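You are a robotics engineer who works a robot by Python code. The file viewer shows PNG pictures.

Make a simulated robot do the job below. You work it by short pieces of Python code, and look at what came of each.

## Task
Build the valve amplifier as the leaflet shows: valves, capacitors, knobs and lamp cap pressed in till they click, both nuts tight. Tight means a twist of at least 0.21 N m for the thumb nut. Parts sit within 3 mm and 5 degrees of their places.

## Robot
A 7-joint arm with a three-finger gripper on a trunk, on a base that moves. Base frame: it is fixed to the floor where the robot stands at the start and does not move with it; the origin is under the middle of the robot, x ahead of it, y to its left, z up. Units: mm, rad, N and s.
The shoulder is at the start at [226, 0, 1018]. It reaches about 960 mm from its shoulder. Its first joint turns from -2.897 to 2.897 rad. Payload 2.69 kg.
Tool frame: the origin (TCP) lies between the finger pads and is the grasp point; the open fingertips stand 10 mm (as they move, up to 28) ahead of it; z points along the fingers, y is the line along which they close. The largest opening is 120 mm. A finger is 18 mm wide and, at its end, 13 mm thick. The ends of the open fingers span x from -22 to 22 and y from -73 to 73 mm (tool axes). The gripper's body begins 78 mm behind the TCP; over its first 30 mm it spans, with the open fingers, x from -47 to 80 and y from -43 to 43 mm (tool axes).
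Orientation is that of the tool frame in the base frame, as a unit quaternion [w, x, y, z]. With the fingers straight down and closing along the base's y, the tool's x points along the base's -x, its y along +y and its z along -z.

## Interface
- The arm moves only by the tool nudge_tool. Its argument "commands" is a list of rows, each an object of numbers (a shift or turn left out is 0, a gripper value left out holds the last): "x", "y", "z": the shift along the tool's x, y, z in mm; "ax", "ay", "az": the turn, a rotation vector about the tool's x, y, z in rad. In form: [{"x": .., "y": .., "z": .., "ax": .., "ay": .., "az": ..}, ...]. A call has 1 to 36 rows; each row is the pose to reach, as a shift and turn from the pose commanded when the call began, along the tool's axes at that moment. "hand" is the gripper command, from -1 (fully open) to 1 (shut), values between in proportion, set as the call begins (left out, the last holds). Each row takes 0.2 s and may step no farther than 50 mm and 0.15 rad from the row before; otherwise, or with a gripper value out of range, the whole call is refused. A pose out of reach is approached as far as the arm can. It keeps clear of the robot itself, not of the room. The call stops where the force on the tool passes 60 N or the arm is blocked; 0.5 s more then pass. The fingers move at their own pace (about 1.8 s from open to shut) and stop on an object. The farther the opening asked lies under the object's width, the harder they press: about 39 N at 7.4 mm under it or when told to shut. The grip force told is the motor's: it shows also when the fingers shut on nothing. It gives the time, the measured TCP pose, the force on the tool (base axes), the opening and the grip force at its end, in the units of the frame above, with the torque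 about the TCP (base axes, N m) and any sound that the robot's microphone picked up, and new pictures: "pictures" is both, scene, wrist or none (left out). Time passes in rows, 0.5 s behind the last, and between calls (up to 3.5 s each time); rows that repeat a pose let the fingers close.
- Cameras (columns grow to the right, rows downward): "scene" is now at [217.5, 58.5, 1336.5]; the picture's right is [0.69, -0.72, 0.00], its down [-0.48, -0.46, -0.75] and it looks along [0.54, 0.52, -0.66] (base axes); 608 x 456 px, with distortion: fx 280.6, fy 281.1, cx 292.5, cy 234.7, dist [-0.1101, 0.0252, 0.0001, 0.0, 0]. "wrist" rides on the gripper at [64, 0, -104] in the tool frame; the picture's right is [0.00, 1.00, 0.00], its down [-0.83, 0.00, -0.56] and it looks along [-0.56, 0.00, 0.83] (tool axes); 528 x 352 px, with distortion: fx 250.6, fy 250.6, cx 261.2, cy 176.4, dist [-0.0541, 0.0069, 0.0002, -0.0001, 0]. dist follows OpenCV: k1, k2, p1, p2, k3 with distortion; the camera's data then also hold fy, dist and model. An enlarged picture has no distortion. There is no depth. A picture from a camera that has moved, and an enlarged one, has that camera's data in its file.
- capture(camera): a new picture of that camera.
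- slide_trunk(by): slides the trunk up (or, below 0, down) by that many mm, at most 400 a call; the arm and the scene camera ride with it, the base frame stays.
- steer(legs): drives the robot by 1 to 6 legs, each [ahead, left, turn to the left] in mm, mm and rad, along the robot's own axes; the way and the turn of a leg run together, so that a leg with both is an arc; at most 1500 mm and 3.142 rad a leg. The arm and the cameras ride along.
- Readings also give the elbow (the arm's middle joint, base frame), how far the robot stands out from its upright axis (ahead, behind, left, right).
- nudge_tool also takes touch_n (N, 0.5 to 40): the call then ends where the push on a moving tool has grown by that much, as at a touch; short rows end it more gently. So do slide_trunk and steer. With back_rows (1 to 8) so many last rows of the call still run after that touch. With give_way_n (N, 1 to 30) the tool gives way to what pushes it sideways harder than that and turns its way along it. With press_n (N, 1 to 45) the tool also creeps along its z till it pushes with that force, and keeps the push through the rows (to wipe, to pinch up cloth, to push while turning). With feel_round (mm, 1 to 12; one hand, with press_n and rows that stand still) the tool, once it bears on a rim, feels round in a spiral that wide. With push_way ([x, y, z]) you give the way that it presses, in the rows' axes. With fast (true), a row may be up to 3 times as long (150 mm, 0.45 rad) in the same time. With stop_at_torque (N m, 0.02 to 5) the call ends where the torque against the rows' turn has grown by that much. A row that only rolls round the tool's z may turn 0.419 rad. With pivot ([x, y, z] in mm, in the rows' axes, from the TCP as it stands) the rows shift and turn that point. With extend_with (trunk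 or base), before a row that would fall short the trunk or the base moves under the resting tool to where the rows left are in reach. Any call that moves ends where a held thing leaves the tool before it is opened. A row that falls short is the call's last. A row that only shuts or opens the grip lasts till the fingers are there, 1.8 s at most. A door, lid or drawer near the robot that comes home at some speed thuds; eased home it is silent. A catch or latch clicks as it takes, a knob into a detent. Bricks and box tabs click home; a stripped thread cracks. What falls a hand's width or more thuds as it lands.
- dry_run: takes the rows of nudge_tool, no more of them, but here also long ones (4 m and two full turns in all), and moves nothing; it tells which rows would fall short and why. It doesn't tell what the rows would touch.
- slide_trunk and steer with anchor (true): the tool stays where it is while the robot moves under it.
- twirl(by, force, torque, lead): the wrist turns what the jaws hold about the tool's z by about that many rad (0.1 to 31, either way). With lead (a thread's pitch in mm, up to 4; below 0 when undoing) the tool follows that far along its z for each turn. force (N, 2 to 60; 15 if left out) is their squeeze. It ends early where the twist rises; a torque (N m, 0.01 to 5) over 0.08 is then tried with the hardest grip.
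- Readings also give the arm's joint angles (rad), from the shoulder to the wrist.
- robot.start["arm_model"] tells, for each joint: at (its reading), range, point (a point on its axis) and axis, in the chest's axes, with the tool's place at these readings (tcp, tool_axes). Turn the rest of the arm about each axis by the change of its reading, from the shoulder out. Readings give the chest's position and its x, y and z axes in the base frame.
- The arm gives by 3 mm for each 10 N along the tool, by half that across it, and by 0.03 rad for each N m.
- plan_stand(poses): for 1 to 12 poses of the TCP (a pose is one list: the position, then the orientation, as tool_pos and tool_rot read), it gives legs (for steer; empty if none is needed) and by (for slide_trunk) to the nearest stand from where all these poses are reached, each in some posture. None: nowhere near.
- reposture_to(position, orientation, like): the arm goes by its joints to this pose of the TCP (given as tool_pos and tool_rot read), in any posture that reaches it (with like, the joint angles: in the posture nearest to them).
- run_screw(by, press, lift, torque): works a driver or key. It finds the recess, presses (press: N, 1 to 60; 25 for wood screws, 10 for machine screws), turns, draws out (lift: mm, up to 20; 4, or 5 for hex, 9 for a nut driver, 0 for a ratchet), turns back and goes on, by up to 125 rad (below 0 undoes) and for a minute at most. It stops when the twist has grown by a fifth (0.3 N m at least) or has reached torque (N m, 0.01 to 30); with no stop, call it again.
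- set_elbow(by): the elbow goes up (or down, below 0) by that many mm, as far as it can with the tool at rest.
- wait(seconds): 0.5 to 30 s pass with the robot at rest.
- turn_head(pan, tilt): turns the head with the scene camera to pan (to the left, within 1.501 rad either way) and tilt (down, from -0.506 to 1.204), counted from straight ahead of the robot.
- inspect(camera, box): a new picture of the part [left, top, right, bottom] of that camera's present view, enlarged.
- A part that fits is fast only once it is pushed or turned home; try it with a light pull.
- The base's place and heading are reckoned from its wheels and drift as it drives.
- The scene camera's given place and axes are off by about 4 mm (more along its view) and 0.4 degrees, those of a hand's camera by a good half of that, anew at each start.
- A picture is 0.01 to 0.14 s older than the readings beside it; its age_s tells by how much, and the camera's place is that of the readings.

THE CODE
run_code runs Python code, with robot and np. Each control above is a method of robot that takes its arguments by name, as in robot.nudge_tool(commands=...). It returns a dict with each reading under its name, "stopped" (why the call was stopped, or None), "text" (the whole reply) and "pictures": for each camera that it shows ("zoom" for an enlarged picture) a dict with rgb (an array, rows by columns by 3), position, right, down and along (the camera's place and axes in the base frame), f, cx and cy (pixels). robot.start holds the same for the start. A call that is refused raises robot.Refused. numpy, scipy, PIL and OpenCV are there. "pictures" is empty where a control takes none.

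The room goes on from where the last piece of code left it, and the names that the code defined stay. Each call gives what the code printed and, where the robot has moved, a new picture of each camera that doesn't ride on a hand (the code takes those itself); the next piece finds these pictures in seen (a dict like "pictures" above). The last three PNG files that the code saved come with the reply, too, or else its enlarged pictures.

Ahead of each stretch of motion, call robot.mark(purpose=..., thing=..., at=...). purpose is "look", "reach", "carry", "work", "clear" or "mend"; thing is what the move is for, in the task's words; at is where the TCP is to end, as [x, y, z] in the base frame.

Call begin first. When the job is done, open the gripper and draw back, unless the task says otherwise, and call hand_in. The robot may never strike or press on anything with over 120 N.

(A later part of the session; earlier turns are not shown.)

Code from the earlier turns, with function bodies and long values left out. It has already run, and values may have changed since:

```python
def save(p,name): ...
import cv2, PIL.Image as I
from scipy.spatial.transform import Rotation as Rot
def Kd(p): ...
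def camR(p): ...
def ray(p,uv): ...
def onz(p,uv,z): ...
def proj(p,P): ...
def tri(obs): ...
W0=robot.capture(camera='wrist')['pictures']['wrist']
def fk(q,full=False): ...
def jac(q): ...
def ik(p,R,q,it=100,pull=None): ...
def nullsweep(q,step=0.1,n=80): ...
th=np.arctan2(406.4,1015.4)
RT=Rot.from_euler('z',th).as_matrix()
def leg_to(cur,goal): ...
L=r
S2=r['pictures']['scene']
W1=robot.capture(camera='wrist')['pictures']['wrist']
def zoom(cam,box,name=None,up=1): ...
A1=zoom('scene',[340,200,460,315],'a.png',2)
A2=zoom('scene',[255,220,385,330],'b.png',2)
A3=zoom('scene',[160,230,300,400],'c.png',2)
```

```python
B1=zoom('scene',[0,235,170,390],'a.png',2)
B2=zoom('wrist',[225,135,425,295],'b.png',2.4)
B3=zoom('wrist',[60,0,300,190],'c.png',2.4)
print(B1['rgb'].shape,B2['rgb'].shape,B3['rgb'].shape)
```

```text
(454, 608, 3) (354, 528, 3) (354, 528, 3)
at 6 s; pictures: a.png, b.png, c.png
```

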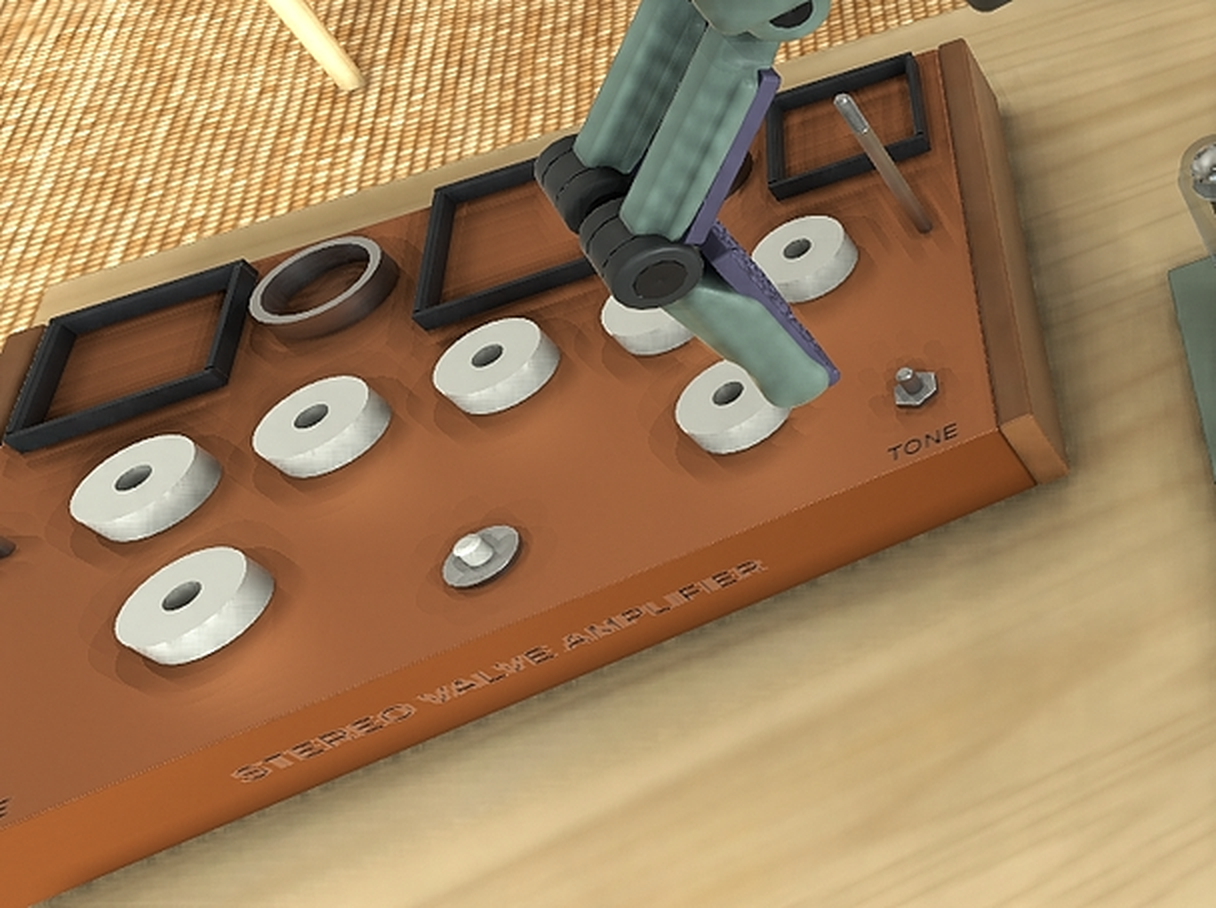

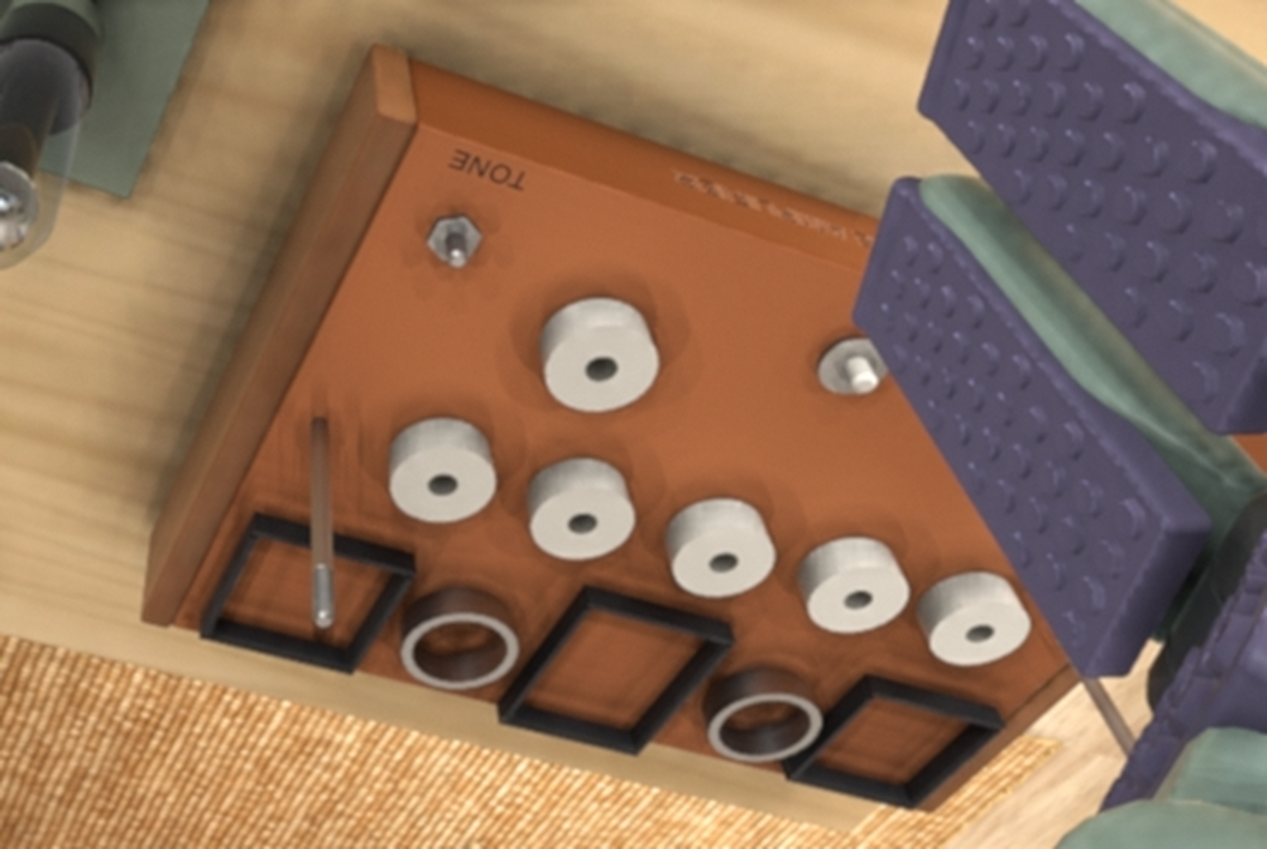

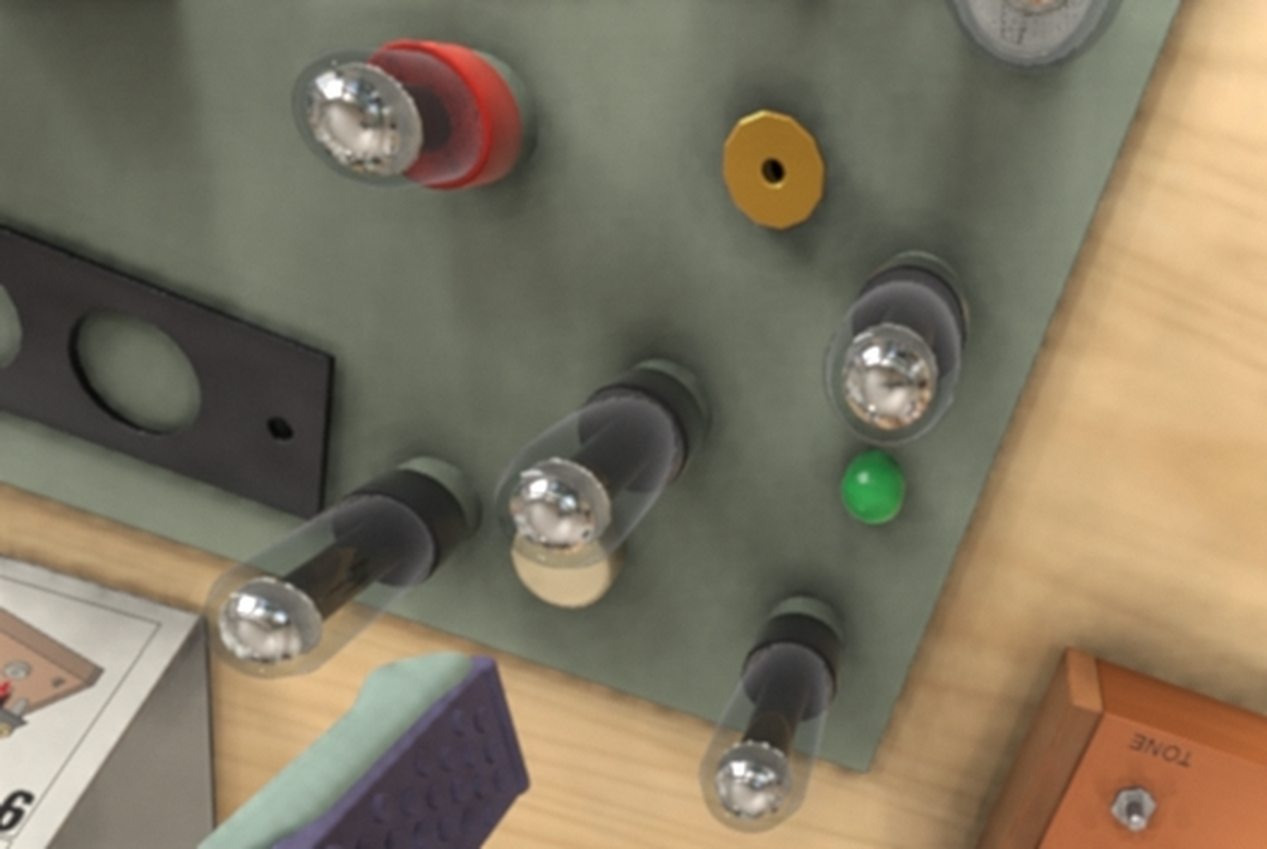

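```python
def U(uv,s): return ((uv[0]+.5)/s-.5,(uv[1]+.5)/s-.5)
pairs=dict(L1=(B1,(133,477),B2,(980,633)),L2=(B1,(311,415),B2,(857,599)),C=(B1,(487,356),B2,(723,562)),R1=(B1,(797,248),B2,(442,485)),FR=(B1,(727,394),B2,(600,369)),
 rodR=(B1,(843,99),B2,(323,620)),tone=(B1,(903,373),B2,(457,260)),lamp=(B1,(467,545),B2,(864,381)),ringL=(B1,(316,280),B2,(765,726)),
 chFRbot=(B1,(1068,472),B2,(372,46)),
 nut=(A3,(649,543),B3,(773,171)),ph=(A3,(826,202),B3,(280,428)),mat=(A3,(339,289),B3,(866,772)),pc1=(A3,(780,171),B3,(322,518)),pc2=(A3,(826,256),B3,(333,356)))
for n,(p,a,q,b) in pairs.items():
    X,e=tri([(p,U(a,2)),(q,U(b,2.4))]);print(n,X,e,RT.T@X)
print({k:v for k,v in W1.items() if k!='rgb'})
```

```text
L1 [ 560.36 1132.34  845.78] [1.67 1.67] [940.99 843.05 845.78]
L2 [ 581.95 1086.28  842.98] [1.35 1.35] [943.93 792.27 842.98]
C [ 604.89 1037.54  839.34] [1.46 1.46] [947.11 738.49 839.34]
R1 [653.96 942.64 829.38] [0.67 0.67] [957.4  632.15 829.38]
FR [578.7  939.11 833.99] [0.43 0.43] [886.22 656.83 833.99]
rodR [679.23 906.11 892.62] [1.47 1.47] [967.29 588.85 892.62]
tone [580.28 872.97 833.94] [0.42 0.42] [863.12 594.85 833.94]
lamp [ 521.04 1001.36  840.05] [0.8 0.8] [855.82 736.05 840.05]
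ringL [ 650.5  1124.67  842.16] [1.98 1.98] [1021.83  802.43  842.16]
chFRbot [562.49 823.1  779.32] [0.96 0.96] [828.07 555.15 779.32]
nut [500.36 643.78 809.92] [1.91 1.91] [703.75 411.76 809.92]
ph [668.88 566.34 806.31] [2.06 2.06] [831.43 277.25 806.31]
mat [658.72 799.03 784.43] [1.46 1.46] [908.46 497.05 784.43]
pc1 [690.56 588.25 805.87] [1.09 1.09] [859.7  289.54 805.87]
pc2 [638.44 568.37 802.38] [1.35 1.35] [803.92 290.44 802.38]
{'position': array([ 442. ,  676.6, 1161.1]), 'right': array([-0.67,  0.74, -0.  ]), 'down': array([0.61, 0.56, 0.56]), 'along': array([ 0.41,  0.37, -0.83]), 'f': 250.6, 'cx': 261.2, 'cy': 176.4, 'fy': 250.6, 'dist': array([-0.05,  0.01,  0.  , -0.  ,  0.  ]), 'model': 'radial', 'age_s': 0.027}
at 6 s; pictures: none, as the robot has not moved
```

```python
def T(X): return RT.T@np.array(X,float)
def Bf(X): return RT@np.array(X,float)
ZM=802
def height(p,bot,top,z0):
    P=onz(p,bot,z0);o,v=ray(p,top)
    t=(P[:2]-o[:2])@v[:2]/(v[:2]@v[:2]);return P,(o+t*v)[2]-z0
for n,p,b,t in [('blkA',A1,(586,446),(634,322)),('blkA',A1,(449,378),(486,256)),('blkB',A2,(832,611),(862,481)),('blkB',A2,(968,541),(1003,409)),('grey',A2,(671,791),(693,638)),('grey',A2,(469,664),(477,508)),
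   ('cap1 near',A1,(575,826),(630,704)),('sp1',A1,(506,183),(543,63)),('sp2',A1,(685,332),(730,209))]:
    P,h=height(p,U(b,2),U(t,2),ZM);print(n,T(P),h)
for n,p,pts,h in [('blkA',A1,[(554,180),(697,243),(634,322),(486,256)],56),('blkB',A2,[(887,289),(1003,409),(862,481),(742,355)],56),('grey',A2,[(586,388),(801,508),(693,638),(477,508)],68),('plate',A2,[(116,356),(980,49),(1085,152),(189,492)],4),
   ('pholes',A2,[(190,405),(322,359),(472,304),(623,249),(766,196),(896,150),(1001,110)],4)]:
    Q=np.array([T(onz(p,U(a,2),ZM+h)) for a in pts]);print(n,Q.mean(0),[round(np.linalg.norm(Q[i]-Q[i-1]),1) for i in range(len(Q))],np.degrees(np.arctan2(*(Q[1]-Q[0])[1::-1])));print(Q[:,:2].round(1).tolist())
for n,p,a,h in [('cap1',A1,(644,654),64),('cap2',A1,(326,383),64),('nutR',A1,(717,615),12),('knobR',A1,(771,462),18),('sp1',A1,(543,63),65),('sp2',A1,(730,209),65)]:
    print(n,T(onz(p,U(a,2),ZM+h)))
print('cap dia',np.linalg.norm(onz(A1,U((580,632),2),ZM+64)-onz(A1,U((709,676),2),ZM+64)))
print('shoulder',T(np.array(L['chest position'])+100*np.array(L['chest axes'][0])))
def Rpsi(psi,tilt=0):
    x=-np.array([np.cos(psi),np.sin(psi),0]);z=np.array([0,0,-1.]);R=np.c_[x,np.cross(z,x),z]
    return R@Rot.from_rotvec([0,tilt,0]).as_matrix()
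def ikw(P,R,q,r=None,dz=0,pull=None):
    r=r or L;C=np.array(r['chest axes']).T;c=np.array(r['chest position'])+[0,0,dz]
    return ik(C.T@(np.array(P)-c),C.T@R,q,pull=pull)
for nm,Pt in dict(cap1=(610,50,870),cap2=(745,60,870),ringL=(1015,800,900),frL=(1010,850,940),frR=(1020,620,940),rect=(631,470,900),sp=(816,-108,880)).items():
    for dp in (np.pi/2,-np.pi/2):
        q=np.array(L['joint angles']);P0=np.array(L['tool_pos'])
        for s in np.linspace(0,1,20):
            q,ok=ikw(P0+(Bf(Pt)-P0)*s,Rpsi(0.736+(th+dp-0.736)*s),q)
        print(nm,round(dp,2),ok,q)
```

```text
blkA [708.78 -37.31 802.  ] 58.54359019992978
blkA [755.44 -18.48 802.  ] 57.659120627945185
blkB [679.8  151.23 802.  ] 58.27356978678836
blkB [680.58 102.39 802.  ] 58.374178697089405
grey [654.46 222.14 802.  ] 69.16957188185097
grey [713.16 249.15 802.  ] 69.48601377909517
cap1 near [600.56  72.47 802.  ] 58.70813399075314
sp1 [ 825.28 -109.48  802.  ] 57.82733359943586
sp2 [ 732.84 -108.31  802.  ] 57.625918241516956
blkA [742.78 -53.36 858.  ] [np.float64(51.1), np.float64(50.7), np.float64(49.8), np.float64(50.6)] -158.20397903342163
[[775.4, -67.5], [728.3, -86.3], [710.5, -39.8], [757.0, -19.8]]
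blkB [707.26 126.24 858.  ] [np.float64(50.8), np.float64(50.4), np.float64(48.7), np.float64(51.2)] -179.7337720031879
[[733.0, 101.5], [682.6, 101.3], [681.1, 149.9], [732.3, 152.3]]
grey [694.74 212.38 870.  ] [np.float64(49.9), np.float64(65.4), np.float64(50.0), np.float64(64.1)] -155.81172481466984
[[734.5, 202.9], [674.9, 176.1], [655.6, 222.2], [714.0, 248.4]]
plate [822.36 128.68 806.  ] [np.float64(58.2), np.float64(326.8), np.float64(58.4), np.float64(326.1)] -92.39951515662365
[[858.3, 290.6], [844.6, -35.9], [786.3, -32.9], [800.2, 292.9]]
pholes [822.56 128.73 806.  ] [np.float64(300.8), np.float64(43.5), np.float64(52.0), np.float64(54.9), np.float64(54.8), np.float64(51.5), np.float64(44.1)] -93.57420191862236
[[829.8, 278.8], [827.1, 235.4], [824.8, 183.4], [822.4, 128.6], [820.3, 73.9], [817.4, 22.5], [816.1, -21.6]]
cap1 [609.2   61.38 866.  ]
cap2 [730.76  71.15 866.  ]
nutR [630.98 -11.16 814.  ]
knobR [665.02 -68.93 820.  ]
sp1 [ 819.25 -101.06  867.  ]
sp2 [729.4  -98.93 867.  ]
cap dia 33.90604967462741
shoulder [ 405.96  503.41 1016.6 ]
cap1 1.57 False [ 0.75  2.16  2.13  1.85 -2.47 -0.97 -3.  ]
cap1 -1.57 True [ 0.59  1.72  1.46  1.79 -1.74 -1.64 -0.47]
cap2 1.57 False [ 0.6   2.16  2.07  1.55 -2.28 -1.19 -3.  ]
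cap2 -1.57 True [ 0.5   1.67  1.45  1.54 -1.67 -1.7  -0.13]
ringL 1.57 True [-0.52  1.71  1.46  0.83 -1.6  -1.75 -1.54]
ringL -1.57 True [-0.5   1.64  1.3   0.83 -1.44 -1.82  1.61]
frL 1.57 True [-0.43  1.77  1.45  0.51 -1.56 -1.8  -1.31]
frL -1.57 True [-0.42  1.74  1.32  0.51 -1.43 -1.84  1.83]
frR 1.57 True [-0.42  1.82  1.49  1.14 -1.76 -1.74 -1.96]
frR -1.57 True [-0.39  1.66  1.25  1.14 -1.52 -1.9   1.17]
rect 1.57 False [-1.    2.04  1.16  2.57 -2.15 -1.36 -2.86]
rect -1.57 False [-0.66  1.39  1.    2.57 -1.98 -2.01 -0.06]
sp 1.57 False [ 1.12  1.82  2.04  0.49 -2.1  -1.57 -2.77]
sp -1.57 False [ 1.09  1.73  1.64  0.49 -1.7  -1.66  0.35]
at 6 s; pictures: none, as the robot has not moved
```

```python
from scipy.spatial.transform import Slerp
def quatR(q): return Rot.from_quat([q[1],q[2],q[3],q[0]]).as_matrix()
def hand_of(gap): return float(np.clip(1-gap/60.,-1,1))
CMD=[np.array([489.5,719.7,1057.9]),Rpsi(0.7355)]
LOG=[]
def rows_of(poses):
    p0,R0_=CMD;rows=[]
    for p,R in poses:
        d=R0_.T@(np.array(p)-p0);w=Rot.from_matrix(R0_.T@R).as_rotvec()
        rows.append(dict(x=float(d[0]),y=float(d[1]),z=float(d[2]),ax=float(w[0]),ay=float(w[1]),az=float(w[2])))
    return rows
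def curve(pts,rad=60,n=12):
    pts=[np.array(p,float) for p in pts];out=[pts[0]]
    for i in range(1,len(pts)-1):
        a,b,c=pts[i-1],pts[i],pts[i+1];la,lc=np.linalg.norm(a-b),np.linalg.norm(c-b)
        ra=min(rad,la*(1 if i==1 else .5));rc=min(rad,lc*(1 if i==len(pts)-2 else .5))
        A=b+(a-b)/la*ra;C=b+(c-b)/lc*rc
        for t in np.linspace(0,1,n): out.append((1-t)**2*A+2*t*(1-t)*b+t*t*C)
    out.append(pts[-1]);return np.array(out)
def plan(way,R1=None,rad=60,vmax=46,wmax=0.14,turn=(0,1),acc=16,dec=12):
    p0,Ra=CMD;R1=Ra if R1 is None else R1
    C=curve([p0]+list(way),rad);s=np.r_[0,np.cumsum(np.linalg.norm(np.diff(C,axis=0),axis=1))];Ltot=max(s[-1],1e-6)
    w=Rot.from_matrix(Ra.T@R1).as_rotvec();ang=np.linalg.norm(w)
    ss=np.linspace(0,Ltot,1500);fr=np.clip((ss/Ltot-turn[0])/(turn[1]-turn[0]),0,1)
    v=np.minimum(vmax,np.minimum(np.sqrt(2*acc*ss+4),np.sqrt(2*dec*(Ltot-ss)+4)))
    dfr=np.gradient(fr,ss);v=np.minimum(v,wmax/np.maximum(ang*dfr,1e-9))
    t=np.r_[0,np.cumsum(np.diff(ss)/(0.5*(v[1:]+v[:-1])))];N=max(1,int(np.ceil(t[-1])))
    out=[]
    for k in range(1,N+1):
        sk=np.interp(k*t[-1]/N,t,ss)
        out.append((np.array([np.interp(sk,s,C[:,j]) for j in range(3)]),Ra@Rot.from_rotvec(w*np.interp(sk,ss,fr)).as_matrix()))
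    return out
def meas(r=None):
    r=r or L;return np.array(r['tool_pos']),quatR(r['tool_rot'])
def status(r):
    p,R=meas(r);e=Rot.from_matrix(R@CMD[1].T).as_rotvec()
    print('t',r['time_s'],'T',T(p).round(1),'meas-cmd',T(p-CMD[0]).round(1),'rot mrad',(T(e)*1000).round(),'F',T(r['wrist_force']).round(1),'M',T(r['moment']).round(2),'gap',r['finger_gap'],'grip',r['grasp_force'],'stop',r['stopped'])
    print('  q',r['joint angles'],'trunk',r['trunk travel left (down, up)'],'elbowT',T(r['elbow']).round())
    known=('time_s','tool_pos','tool_rot','wrist_force','moment','finger_gap','grasp_force','joint angles','elbow','trunk travel','robot x','stands out','chest ','head pan')
    for l in r['text'].split('\n'):
        if not l.startswith(known): print('  >>',l)
def run(poses,gap=None,**kw):
    global L
    assert len(poses)<=36,len(poses)
    if gap is not None: kw['hand']=hand_of(gap)
    r=robot.nudge_tool(commands=rows_of(poses),**kw);L=r
    if r['stopped'] is None and 'press_n' not in kw and 'give_way_n' not in kw: CMD[0],CMD[1]=np.array(poses[-1][0]),poses[-1][1]
    else: CMD[0]=meas(r)[0];CMD[1]=CMD[1] if np.allclose(poses[-1][1],CMD[1],atol=1e-6) else meas(r)[1]
    LOG.append({k:v for k,v in r.items() if k!='pictures'});status(r);return r
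def dry(poses): print(robot.dry_run(commands=rows_of(poses))['text'])
def mark(purpose,thing,P): robot.mark(purpose=purpose,thing=thing,at=[float(v) for v in P])
PSI=th-np.pi/2
P=Bf((606,58,945))
ps=plan([Bf((640,200,1020)),P],Rpsi(PSI+0.03),rad=150);print(len(ps));dry(ps)
mark('reach','capacitor',P)
r=run(ps,gap=62)
W2=robot.capture(camera='wrist')['pictures']['wrist'];I.fromarray(W2['rgb']).resize((1056,704),I.LANCZOS).save('a.png')
```

```text
16
every row is in reach
t 9.8 T [604.9  58.7 945.1] meas-cmd [-1.1  0.7  0.1] rot mrad [0. 3. 2.] F [0.4 0.  0.5] M [ 0.02 -0.01 -0.05] gap 61.7 grip 0.0 stop None
  q [0.579, 1.866, 1.388, 1.754, -1.901, -1.689, -0.489] trunk [-595.0, 18.0] elbowT [ 732.  393. 1128.]
  >> joints allow a turn about the tool's z of: [3.491, -2.618]
at 10 s; pictures: scene, a.png
```

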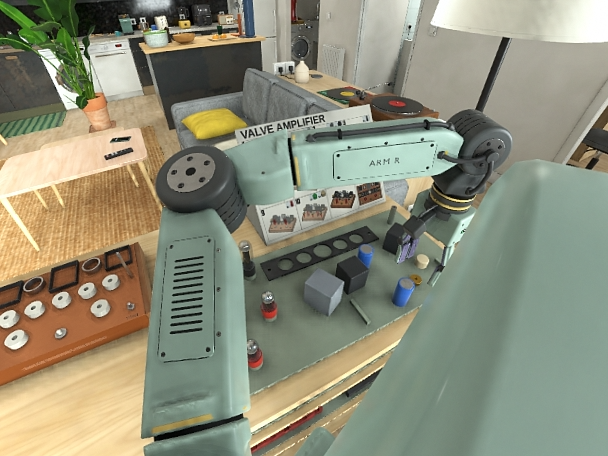

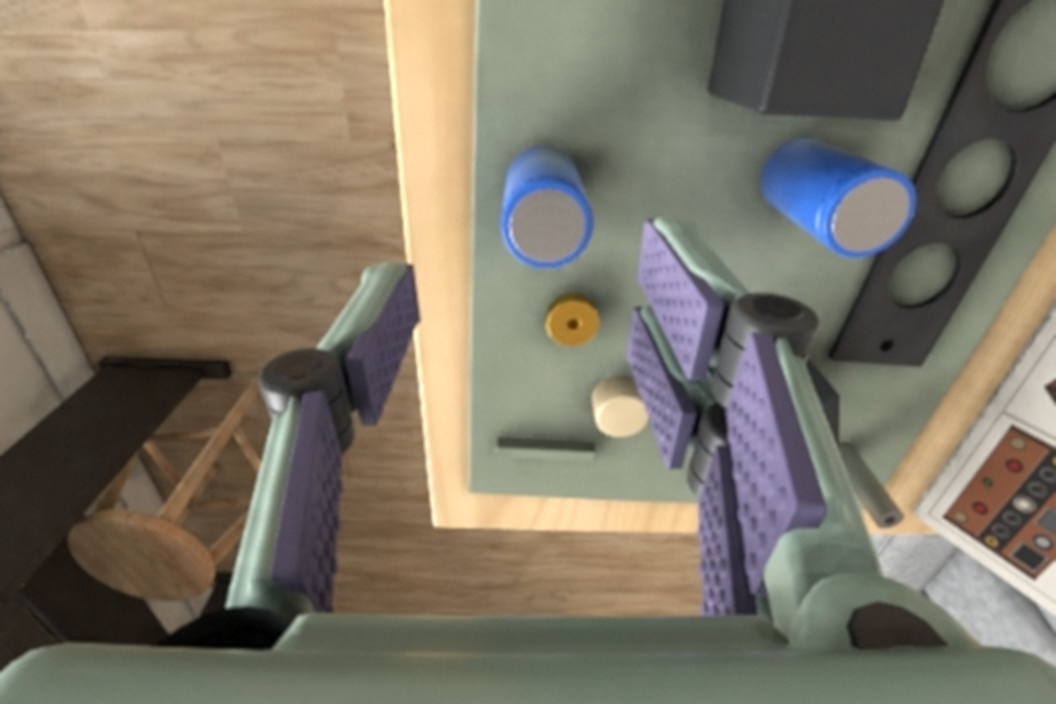

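```python
L2=L
C1=zoom('wrist',[215,55,365,235],'a.png',2.4)
C2=zoom('wrist',[350,30,528,275],'b.png',2.4)
B4=zoom('scene',[0,235,170,390],'c.png',2)
```

```text
at 10 s; pictures: a.png, b.png, c.png
```

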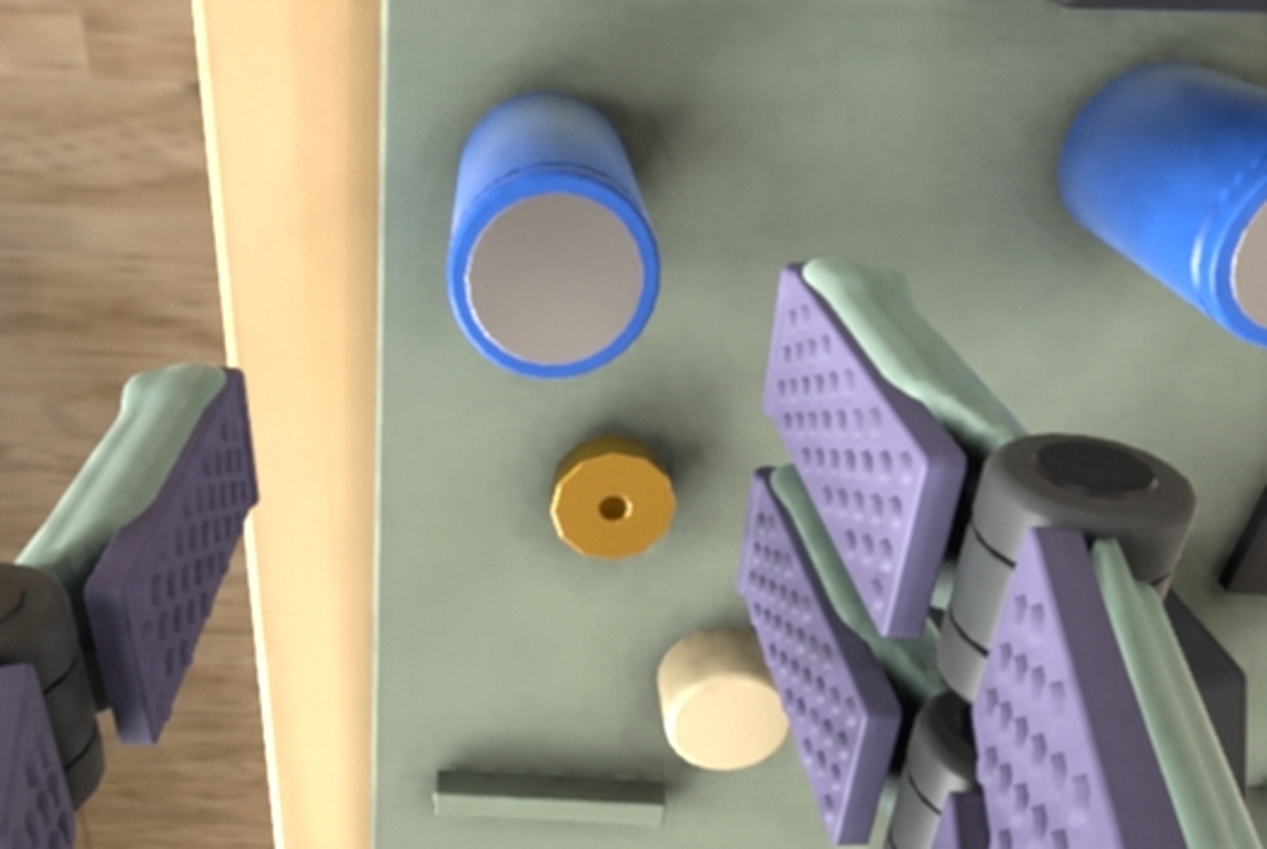

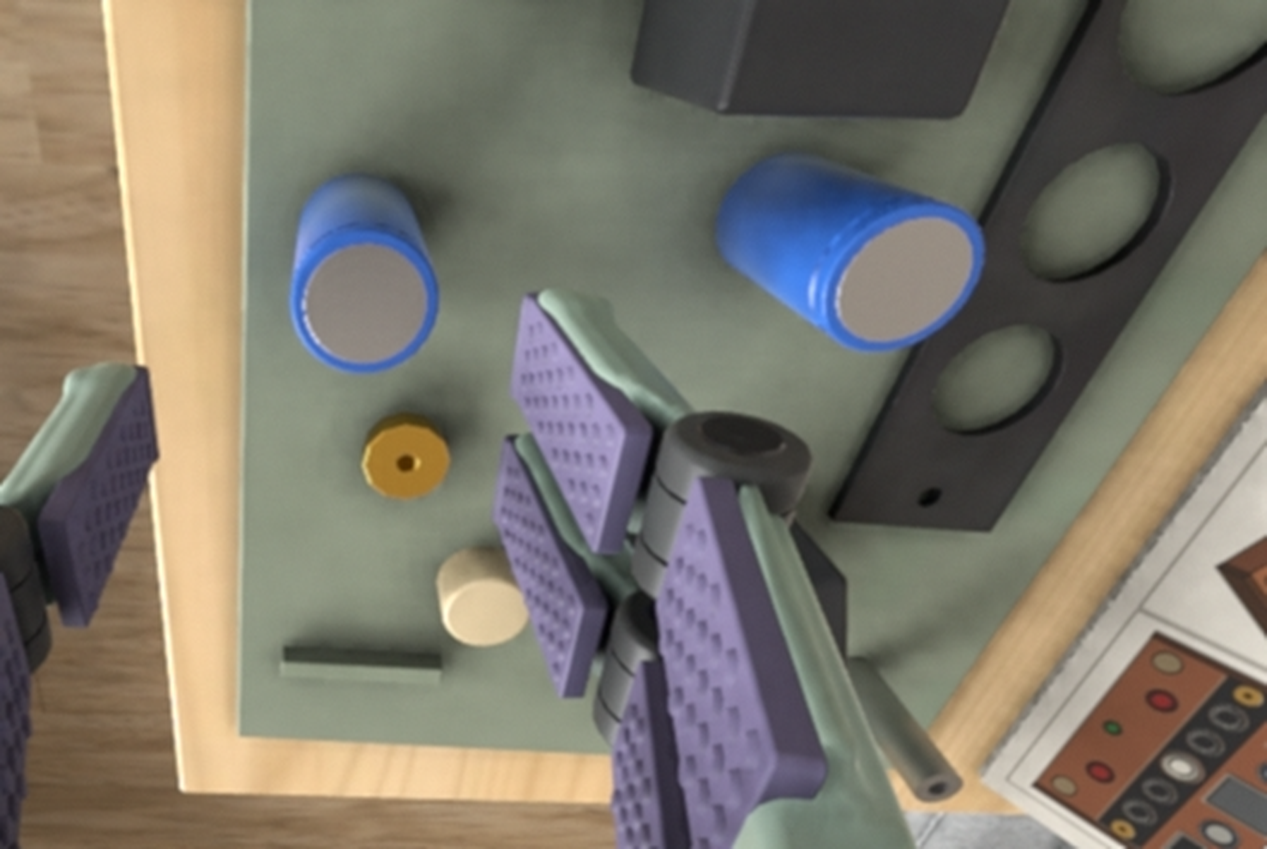

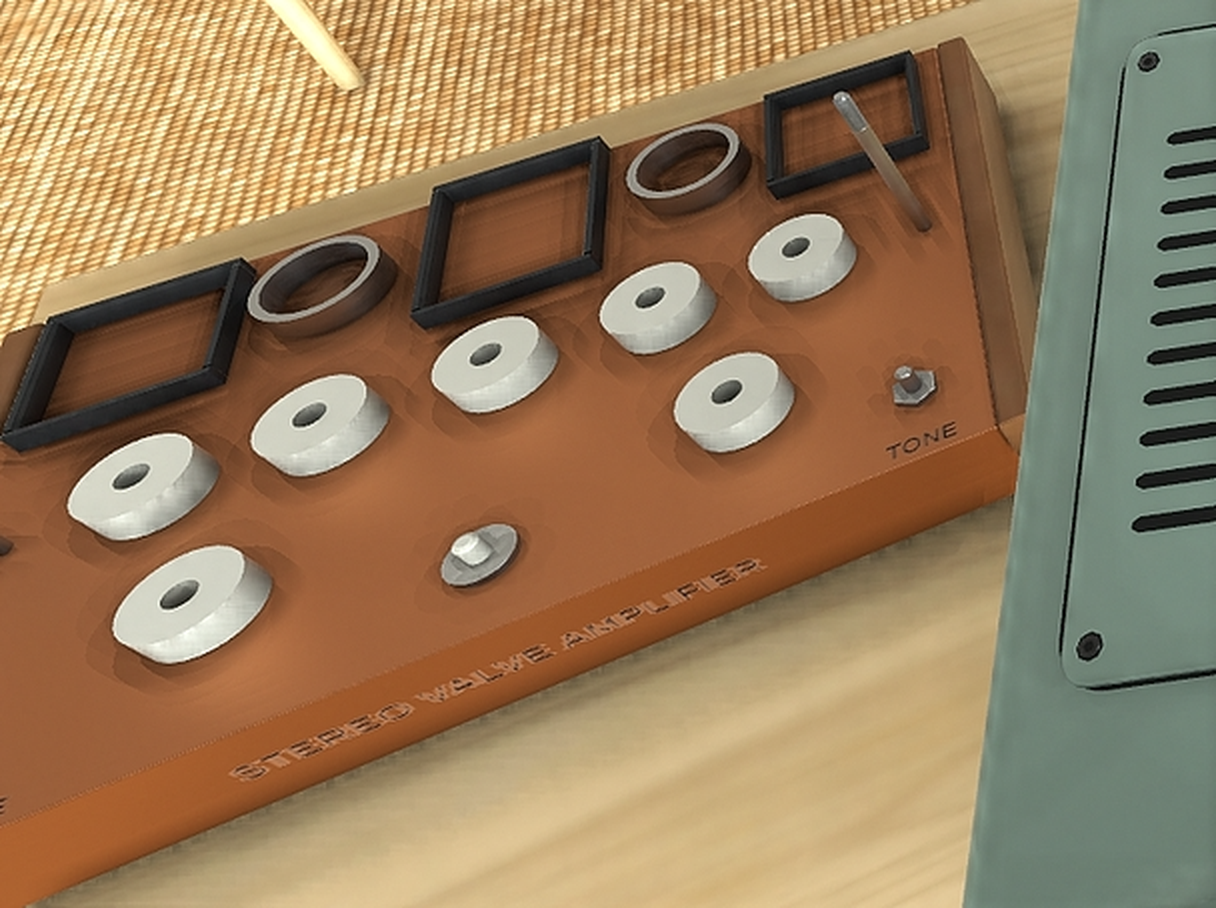

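```python
from scipy.optimize import least_squares
OBS=[]  # (pic, kind, station, name, uv, sigma_px)
TOBS=[] # tool-frame observations: (pic, station, fn(params)->xyz tool, uv)
def add(p,kind,st,s,sig=0.8,**pts):
    for n,uv in pts.items(): OBS.append((p,kind,st,n,np.array(U(uv,s)),sig))
add(B1,'s',1,2,L1=(133,477),L2=(311,415),C=(487,356),R1=(797,248),FR=(727,394),FL=(181,596),rodR=(843,99),tone=(903,373),lamp=(467,545),ringL=(316,280))
add(B4,'s',2,2,L1=(131,475),L2=(309,413),C=(485,354),R2=(650,297),R1=(795,246),FR=(725,392),FL=(179,594),rodR=(842,97),tone=(902,371),lamp=(466,543),ringL=(314,278),ringR=(683,161))
add(B2,'w',1,2.4,L1=(980,633),L2=(857,599),C=(723,562),R2=(582,523),R1=(442,485),FR=(600,369),rodR=(323,620),tone=(457,260),lamp=(864,381),ringL=(765,726),ringR=(460,650))
add(A3,'s',1,2,nutL=(649,543),ph0=(826,202),matBL=(339,289),pc1=(780,171),pc2=(826,256))
add(B3,'w',1,2.4,nutL=(773,171),ph0=(280,428),matBL=(866,772),pc1=(333,356),pc2=(322,518))
OBS[-2],OBS[-1]=(B3,'w',1,'pc2',np.array(U((333,356),2.4)),.8),(B3,'w',1,'pc1',np.array(U((322,518),2.4)),.8)
add(A2,'s',1,2,ph0=(190,405),ph1=(1001,110),pc1=(116,356),pc2=(189,492),pc3=(980,49),pc4=(1085,152),cap2=(979,239))
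add(A1,'s',1,2,ph1=(345,263),pc3=(326,207),pc4=(424,305),cap1=(644,654),cap2=(326,383),nutR=(717,615),knobR=(771,462),sp1=(543,63),sp2=(730,209))
add(C1,'w',2,2.4,cap1=(555,279),nutR=(615,508),knobR=(727,719))
add(C2,'w',2,2.4,cap1=(365,303),cap2=(905,281),nutR=(407,463),ph1=(930,497),pc3=(993,531),pc4=(836,520),sp1=(936,787))
RCAM=np.array([[0,1,0],[-0.8307,0,-0.5567],[-0.5567,0,0.8307]]).T;RCAM/=np.linalg.norm(RCAM,axis=0);PCAM=np.array([64.,0,-104])
p_,R_=meas(L2);print(R_.T@(C1['position']-p_),(R_.T@camR(C1)).T.round(4).tolist())
for uv,fn in [((243,371),lambda g:(g[0],-30.85-g[3],g[2])),((257,503),lambda g:(-g[0],-30.85-g[3],g[2])),((782,266),lambda g:(g[1]+g[0],30.85+g[3],g[2])),((764,407),lambda g:(g[1]-g[0],30.85+g[3],g[2])),((754,469),lambda g:(-g[1]+g[0],30.85+g[3],g[2])),((738,587),lambda g:(-g[1]-g[0],30.85+g[3],g[2]))]:
    TOBS.append((C1,fn,np.array(U(uv,2.4))))
SAMEZ=[['L1','L2','C','R2','R1','FR','FL'],['ringL','ringR'],['ph0','ph1','pc1','pc2','pc3','pc4'],['cap1','cap2'],['sp1','sp2'],['nutL','nutR']]
PRI={}
CAL={'w':np.zeros(6),'s':np.zeros(6)};STN={};PTS={}
def cam(p,kind,st=None,cal=None,stn=None):
    c=(cal or CAL)[kind];R=camR(p);t=np.array(p['position'],float)
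    t=t+R@c[:3];R=R@Rot.from_rotvec(c[3:]/1000).as_matrix()
    s=(STN if stn is None else stn).get((kind,st))
    if s is not None: t=t+s[:3];R=Rot.from_rotvec(s[3:]/1000).as_matrix()@R
    q=dict(p);q.update(position=t,right=R[:,0],down=R[:,1],along=R[:,2]);return q
def toolcam(p,cal=None):
    q=dict(p);q.update(position=PCAM,right=RCAM[:,0],down=RCAM[:,1],along=RCAM[:,2]);return cam(q,'w',None,cal,{})
def BA(verbose=True):
    global CAL,STN,PTS,GF
    names=sorted({o[3] for o in OBS});sts=sorted({(o[1],o[2]) for o in OBS})
    X0=[]
    for n in names:
        ob=[(o[0],o[4]) for o in OBS if o[3]==n]
        X0.append(PTS[n] if n in PTS else (tri(ob)[0] if len({(o[1]) if o[1]=='s' else o[2] for o in OBS if o[3]==n})>1 else onz(*ob[0],850)))
    x0=np.r_[CAL['w'],CAL['s'],[9,13,25,0],np.ravel([STN.get(s,np.zeros(6)) for s in sts]),np.ravel(X0)]
    pics={id(o[0]):o for o in OBS}
    def un(x):
        cal={'w':x[:6],'s':x[6:12]};g=x[12:16];k=16+6*len(sts)
        return cal,g,dict(zip(sts,x[16:k].reshape(-1,6))),dict(zip(names,x[k:].reshape(-1,3)))
    def res(x,split=False):
        cal,g,stn,pts=un(x);r=np.zeros((len(OBS),2))
        for k,o in pics.items():
            idx=[i for i,oo in enumerate(OBS) if id(oo[0])==k];c=cam(o[0],o[1],o[2],cal,stn)
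            r[idx]=(proj(c,[pts[OBS[i][3]] for i in idx]).reshape(-1,2)-np.array([OBS[i][4] for i in idx]))/np.array([OBS[i][5] for i in idx])[:,None]
        rt=np.array([(proj(toolcam(p,cal),fn(g))-uv)/2.5 for p,fn,uv in TOBS])
        pr=[cal['w']/[1.5,1.5,2.5,3,3,3],cal['s']/[3,3,5,5,5,5],(g-[9,13,25,0])/[1,1,5,1]]+[s/[.5,.5,.5,1.5,1.5,1.5] for s in stn.values()]
        for grp in SAMEZ:
            z=np.array([pts[n][2] for n in grp if n in pts]);pr.append((z-z.mean())/0.15)
        for n in names: pr.append([(pts[n][2]-850)/300])
        for n,f in PRI.items(): pr.append(np.atleast_1d(f(pts)))
        if split: return r,rt
        return np.r_[r.ravel(),rt.ravel(),np.concatenate(pr)]
    so=least_squares(res,x0,loss='soft_l1',f_scale=2,max_nfev=25);CAL,GF,STN,PTS=un(so.x)
    sd=np.sqrt(np.diag(np.linalg.inv(so.jac.T@so.jac)));sc,sg,ss,sp=un(sd);r,rt=res(so.x,True)
    print('cal w',CAL['w'],'+-',sc['w']);print('cal s',CAL['s'],'+-',sc['s']);print('finger',GF,'rms',np.sqrt((r**2).mean()),np.sqrt((rt**2).mean()))
    for o,rr in zip(OBS,r):
        if np.abs(rr).max()>2.2: print('  big',o[1:4],rr)
    if verbose:
        for n in names: print(n,T(PTS[n]).round(1),sp[n].round(1))
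BA()
```

```text
[  63.22   -0.66 -104.66] [[0.0054, 1.0, -0.0004], [-0.8312, 0.0043, -0.556], [-0.556, 0.0033, 0.8312]]
cal w [-0.22 -0.86  4.21  1.22 -3.23 -0.93] +- [0.45 1.16 2.37 2.52 2.45 1.94]
cal s [ 2.22  0.09  2.17  2.62 -1.29 -0.14] +- [1.82 2.01 2.07 2.74 2.76 2.2 ]
finger [ 8.49 12.51 22.15 -0.89] rms 0.649246161615132 0.28736778167002586
  big ('s', 1, 'knobR') [0.78 2.41]
  big ('w', 2, 'knobR') [2.7  0.58]
C [946.6 734.9 839.3] [3.2 4.9 5.1]
FL [881.6 818.  839.3] [2.5 5.4 5.1]
FR [881.9 651.4 839.3] [2.8 3.8 5.1]
L1 [946.6 844.4 839.3] [2.9 6.  5.1]
L2 [947.  791.2 839.3] [3.1 5.5 5.1]
R1 [947.4 625.3 839.3] [3.5 3.8 5.1]
R2 [946.8 678.4 839.3] [3.3 4.3 5.1]
cap1 [613.   56.1 862. ] [1.1 1.6 3.3]
cap2 [735.5  66.4 862.1] [1.9 1.4 3.3]
knobR [671.9 -82.4 807.5] [5.5 5.7 8.4]
lamp [856.3 732.7 839.5] [2.4 4.4 4.9]
matBL [905.4 494.8 788.8] [5.4 3.2 7.9]
nutL [704.7 410.6 810.7] [1.4 1.1 3.9]
nutR [634.  -16.  810.7] [1.6 2.3 3.9]
pc1 [860.9 288.1 804.9] [2.6 0.9 4. ]
pc2 [803.1 290.5 804.8] [2.2 0.9 4. ]
pc3 [847.9 -39.1 804.9] [3.3 2.2 4. ]
pc4 [789.3 -36.1 804.9] [2.9 2.3 4. ]
ph0 [832.7 275.9 804.9] [2.5 0.9 4. ]
ph1 [819.4 -25.1 804.9] [3.1 2.1 4. ]
ringL [1027.7  803.3  836.1] [4.6 7.1 6.1]
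ringR [1028.2  669.2  836.1] [5.1 5.5 6.1]
rodR [963.4 585.  895.1] [7.6 6.5 8.1]
sp1 [ 823.6 -107.4  863.5] [6.5 3.9 5.4]
sp2 [ 733.8 -104.9  863.5] [5.1 4.3 5.4]
tone [860.  590.9 838.6] [3.1 3.5 5.6]
at 10 s; pictures: none, as the robot has not moved
```

```python
REL=[]
def addrel(p,r):
    p_,R_=meas(r);REL.append((R_.T@(p['position']-p_),R_.T@camR(p)))
    global PCAM,RCAM
    PCAM=np.mean([a for a,b in REL],0);RCAM=Rot.from_matrix([b for a,b in REL]).mean().as_matrix()
addrel(W0,robot.start);addrel(W1,dict(tool_pos=[489.3,720.2,1057.6],tool_rot=[0,-0.359,0.933,0]));addrel(W2,L2)
for a,b in REL: print(a,(Rot.from_matrix(RCAM.T@b).as_rotvec()*1000).round(1))
BA(False);print(T(PTS['cap1']))
c=T(PTS['cap1']);P=Bf((c[0]+0.8,c[1],c[2]-7))
mark('reach','capacitor',P)
r=run(plan([P+[0,0,45],P],rad=30,vmax=30,dec=6))
r=run([tuple(CMD)],gap=20)
C3=zoom('wrist',[160,40,370,250],'a.png',2.4);addrel(C3,L);print(REL[-1][0])
```

```text
[  64.4     1.23 -103.7 ] [-0.6 -1.5  0.9]
[  64.33   -0.65 -103.5 ] [ 0.4  0.5 -0.8]
[  63.22   -0.66 -104.66] [ 0.2  0.9 -0. ]
cal w [-0.54 -0.67 -0.33  3.19 -3.9  -0.78] +- [0.47 1.12 1.92 2.76 2.48 1.9 ]
cal s [ 1.23 -2.57  5.1   2.08  1.02 -0.16] +- [1.72 1.97 1.98 2.73 2.68 2.19]
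finger [ 8.82 12.98 23.73  0.24] rms 0.3663465858741592 0.22396041352778437
[612.29  60.18 869.37]
t 11.4 T [614.1  61.5 862.5] meas-cmd [1.  1.3 0.1] rot mrad [0. 3. 2.] F [ 0.7  0.9 -0.1] M [ 0.01 -0.   -0.05] gap 61.7 grip 0.0 stop None
  q [0.555, 1.772, 1.517, 1.829, -1.782, -1.571, -0.499] trunk [-595.0, 18.0] elbowT [ 743.  398. 1090.]
  >> joints allow a turn about the tool's z of: [3.491, -2.618]
t 12.6 T [614.1  61.5 862.6] meas-cmd [1.  1.3 0.2] rot mrad [-1.  2.  2.] F [-0.9  0.5  0.6] M [ 0.01 -0.05  0.01] gap 33.5 grip 38.6 stop None
  q [0.555, 1.772, 1.517, 1.829, -1.78, -1.571, -0.499] trunk [-595.0, 18.0] elbowT [ 743.  398. 1090.]
  >> mean force: [0.08, -0.1, -0.17]
  >> joints allow a turn about the tool's z of: [3.491, -2.618]
[  63.15   -1.27 -104.17]
at 13 s; pictures: scene, a.png
```

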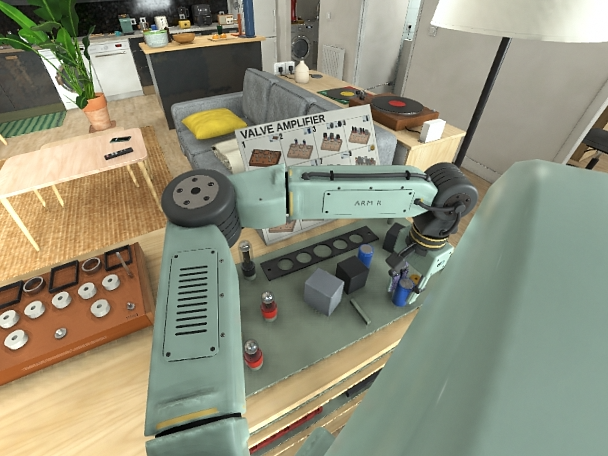

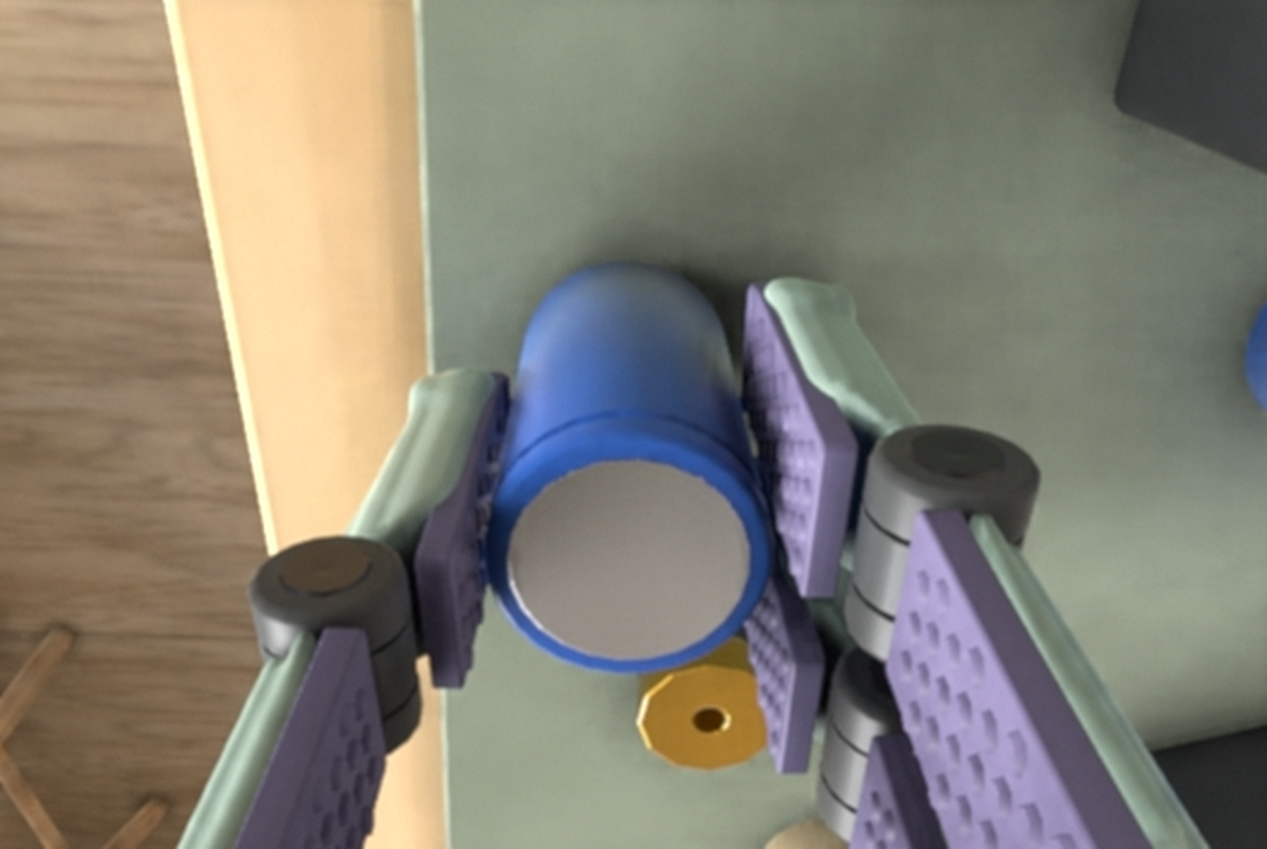

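```python
from scipy.ndimage import map_coordinates, gaussian_filter
from PIL import ImageDraw
def circ(c,r,a0=0,a1=360,n=48,R=np.eye(3)):
    a=np.radians(np.linspace(a0,a1,n));return np.array(c,float)+(np.c_[r*np.cos(a),r*np.sin(a),0*a])@R.T
def seg(a,b,n=20,m=0.08):
    return np.array(a,float)+np.linspace(m,1-m,n)[:,None]*(np.array(b,float)-np.array(a,float))
def sil(p,c,axis,r,h0,h1,n=16):
    c=np.array(c,float);axis=np.array(axis,float);d=np.array(p['position'])-c;d-=axis*(d@axis);D=np.linalg.norm(d);d/=D;e=np.cross(axis,d)
    ca=r/D;sa=np.sqrt(1-ca*ca)
    return [seg(c+r*(ca*d+s*sa*e)+axis*h0,c+r*(ca*d+s*sa*e)+axis*h1,n,0) for s in(1,-1)]
def edges(p,curves,w,sm=1.0):
    img=gaussian_filter(np.asarray(p['rgb'],float),(sm,sm,0));uvs=[];ns=[]
    for c in curves:
        uv=proj(p,c);t=np.gradient(uv,axis=0);t/=np.linalg.norm(t,axis=1)[:,None]+1e-9;uvs.append(uv);ns.append(np.c_[-t[:,1],t[:,0]])
    uv=np.vstack(uvs);nn=np.vstack(ns);ds=np.arange(-w-1,w+1.01,0.25)
    Q=uv[:,None]+ds[None,:,None]*nn[:,None]
    prof=np.stack([map_coordinates(img[...,k],[Q[...,1],Q[...,0]],order=1,mode='nearest') for k in range(3)],-1)
    g=np.linalg.norm(prof[:,6:]-prof[:,:-6],axis=2);dd=ds[3:-3];gw=g*np.exp(-0.5*(dd/(w*1.2))**2)
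    k=gw.argmax(1);d=dd[k];st=g[np.arange(len(k)),k]
    H,W=img.shape[:2];ok=(st>4)&(k>0)&(k<len(dd)-1)&(uv[:,0]>2)&(uv[:,0]<W-3)&(uv[:,1]>2)&(uv[:,1]<H-3)
    return uv+d[:,None]*nn,nn,ok
def edgefit(p,model,x0,ws=(8,4,2.5,2),sig=None,quiet=False):
    x=np.array(x0,float);x00=x.copy()
    for w in ws:
        E,nn,ok=edges(p,model(x),w)
        def res(x):
            uv=proj(p,np.vstack(model(x)));r=((uv-E)*nn).sum(1)[ok]
            return r if sig is None else np.r_[r,(x-x00)/np.array(sig)]
        so=least_squares(res,x,loss='cauchy',f_scale=max(0.5,w/5));x=so.x
    r=res(x)[:ok.sum()]
    if not quiet: print('   fit',x.round(2),'inl %d/%d'%((np.abs(r)<1).sum(),len(ok)),'med %.2f'%np.median(np.abs(r)))
    return x
def overlay(p,curves,name,up=2.4,cols=None):
    im=I.fromarray(np.asarray(p['rgb']).astype('uint8'));im=im.resize((int(im.width*up),int(im.height*up)),I.LANCZOS);d=ImageDraw.Draw(im)
    for i,c in enumerate(curves):
        uv=(proj(p,c).reshape(-1,2)+.5)*up-.5;col=(cols[i] if cols else (255,0,0))
        for u,v in uv: d.ellipse([u-1,v-1,u+1,v+1],fill=col)
    im.save(name)
def inT(p):
    q=dict(p)
    for k in('position','right','down','along'): q[k]=RT.T@np.array(p[k],float)
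    return q
def wcam(p,st=None): return inT(cam(p,'w',st))
def scam(p,st=None): return inT(cam(p,'s',st))
ZT_=np.array([0,0,1.])
tc=toolcam(C3)
x=edgefit(tc,lambda x:[circ((x[0],x[1],-7),x[2])],[0,0,14.5]);print('disc',x)
def capmodel(x): # x,y at top, ztop, r, len
    return sil(tc,(x[0],x[1],x[2]),ZT_,x[3],30,x[4]-3)+[circ((x[0],x[1],x[2]+x[4]),x[3],-60,60),circ((x[0],x[1],x[2]+0.3),x[3]-0.3,110,250)]
y=edgefit(tc,capmodel,[x[0],0,-7,17,60],sig=[5,5,5,0.02,5]);overlay(tc,capmodel(y)+[circ((x[0],x[1],-7),x[2])],'a.png')
w1=wcam(C1,2);x1=edgefit(w1,lambda x:[circ((x[0],x[1],869.4),x[2])],[612,60,14.5]);print(x1)
```

```text
fit [-1.53  0.09 14.34] inl 48/48 med 0.19
disc [-1.53  0.09 14.34]
   fit [ 0.65  0.08 -9.31 17.   55.22] inl 104/128 med 0.48
   fit [612.11  59.54  14.21] inl 48/48 med 0.01
[612.11  59.54  14.21]
at 13 s; pictures: a.png
```

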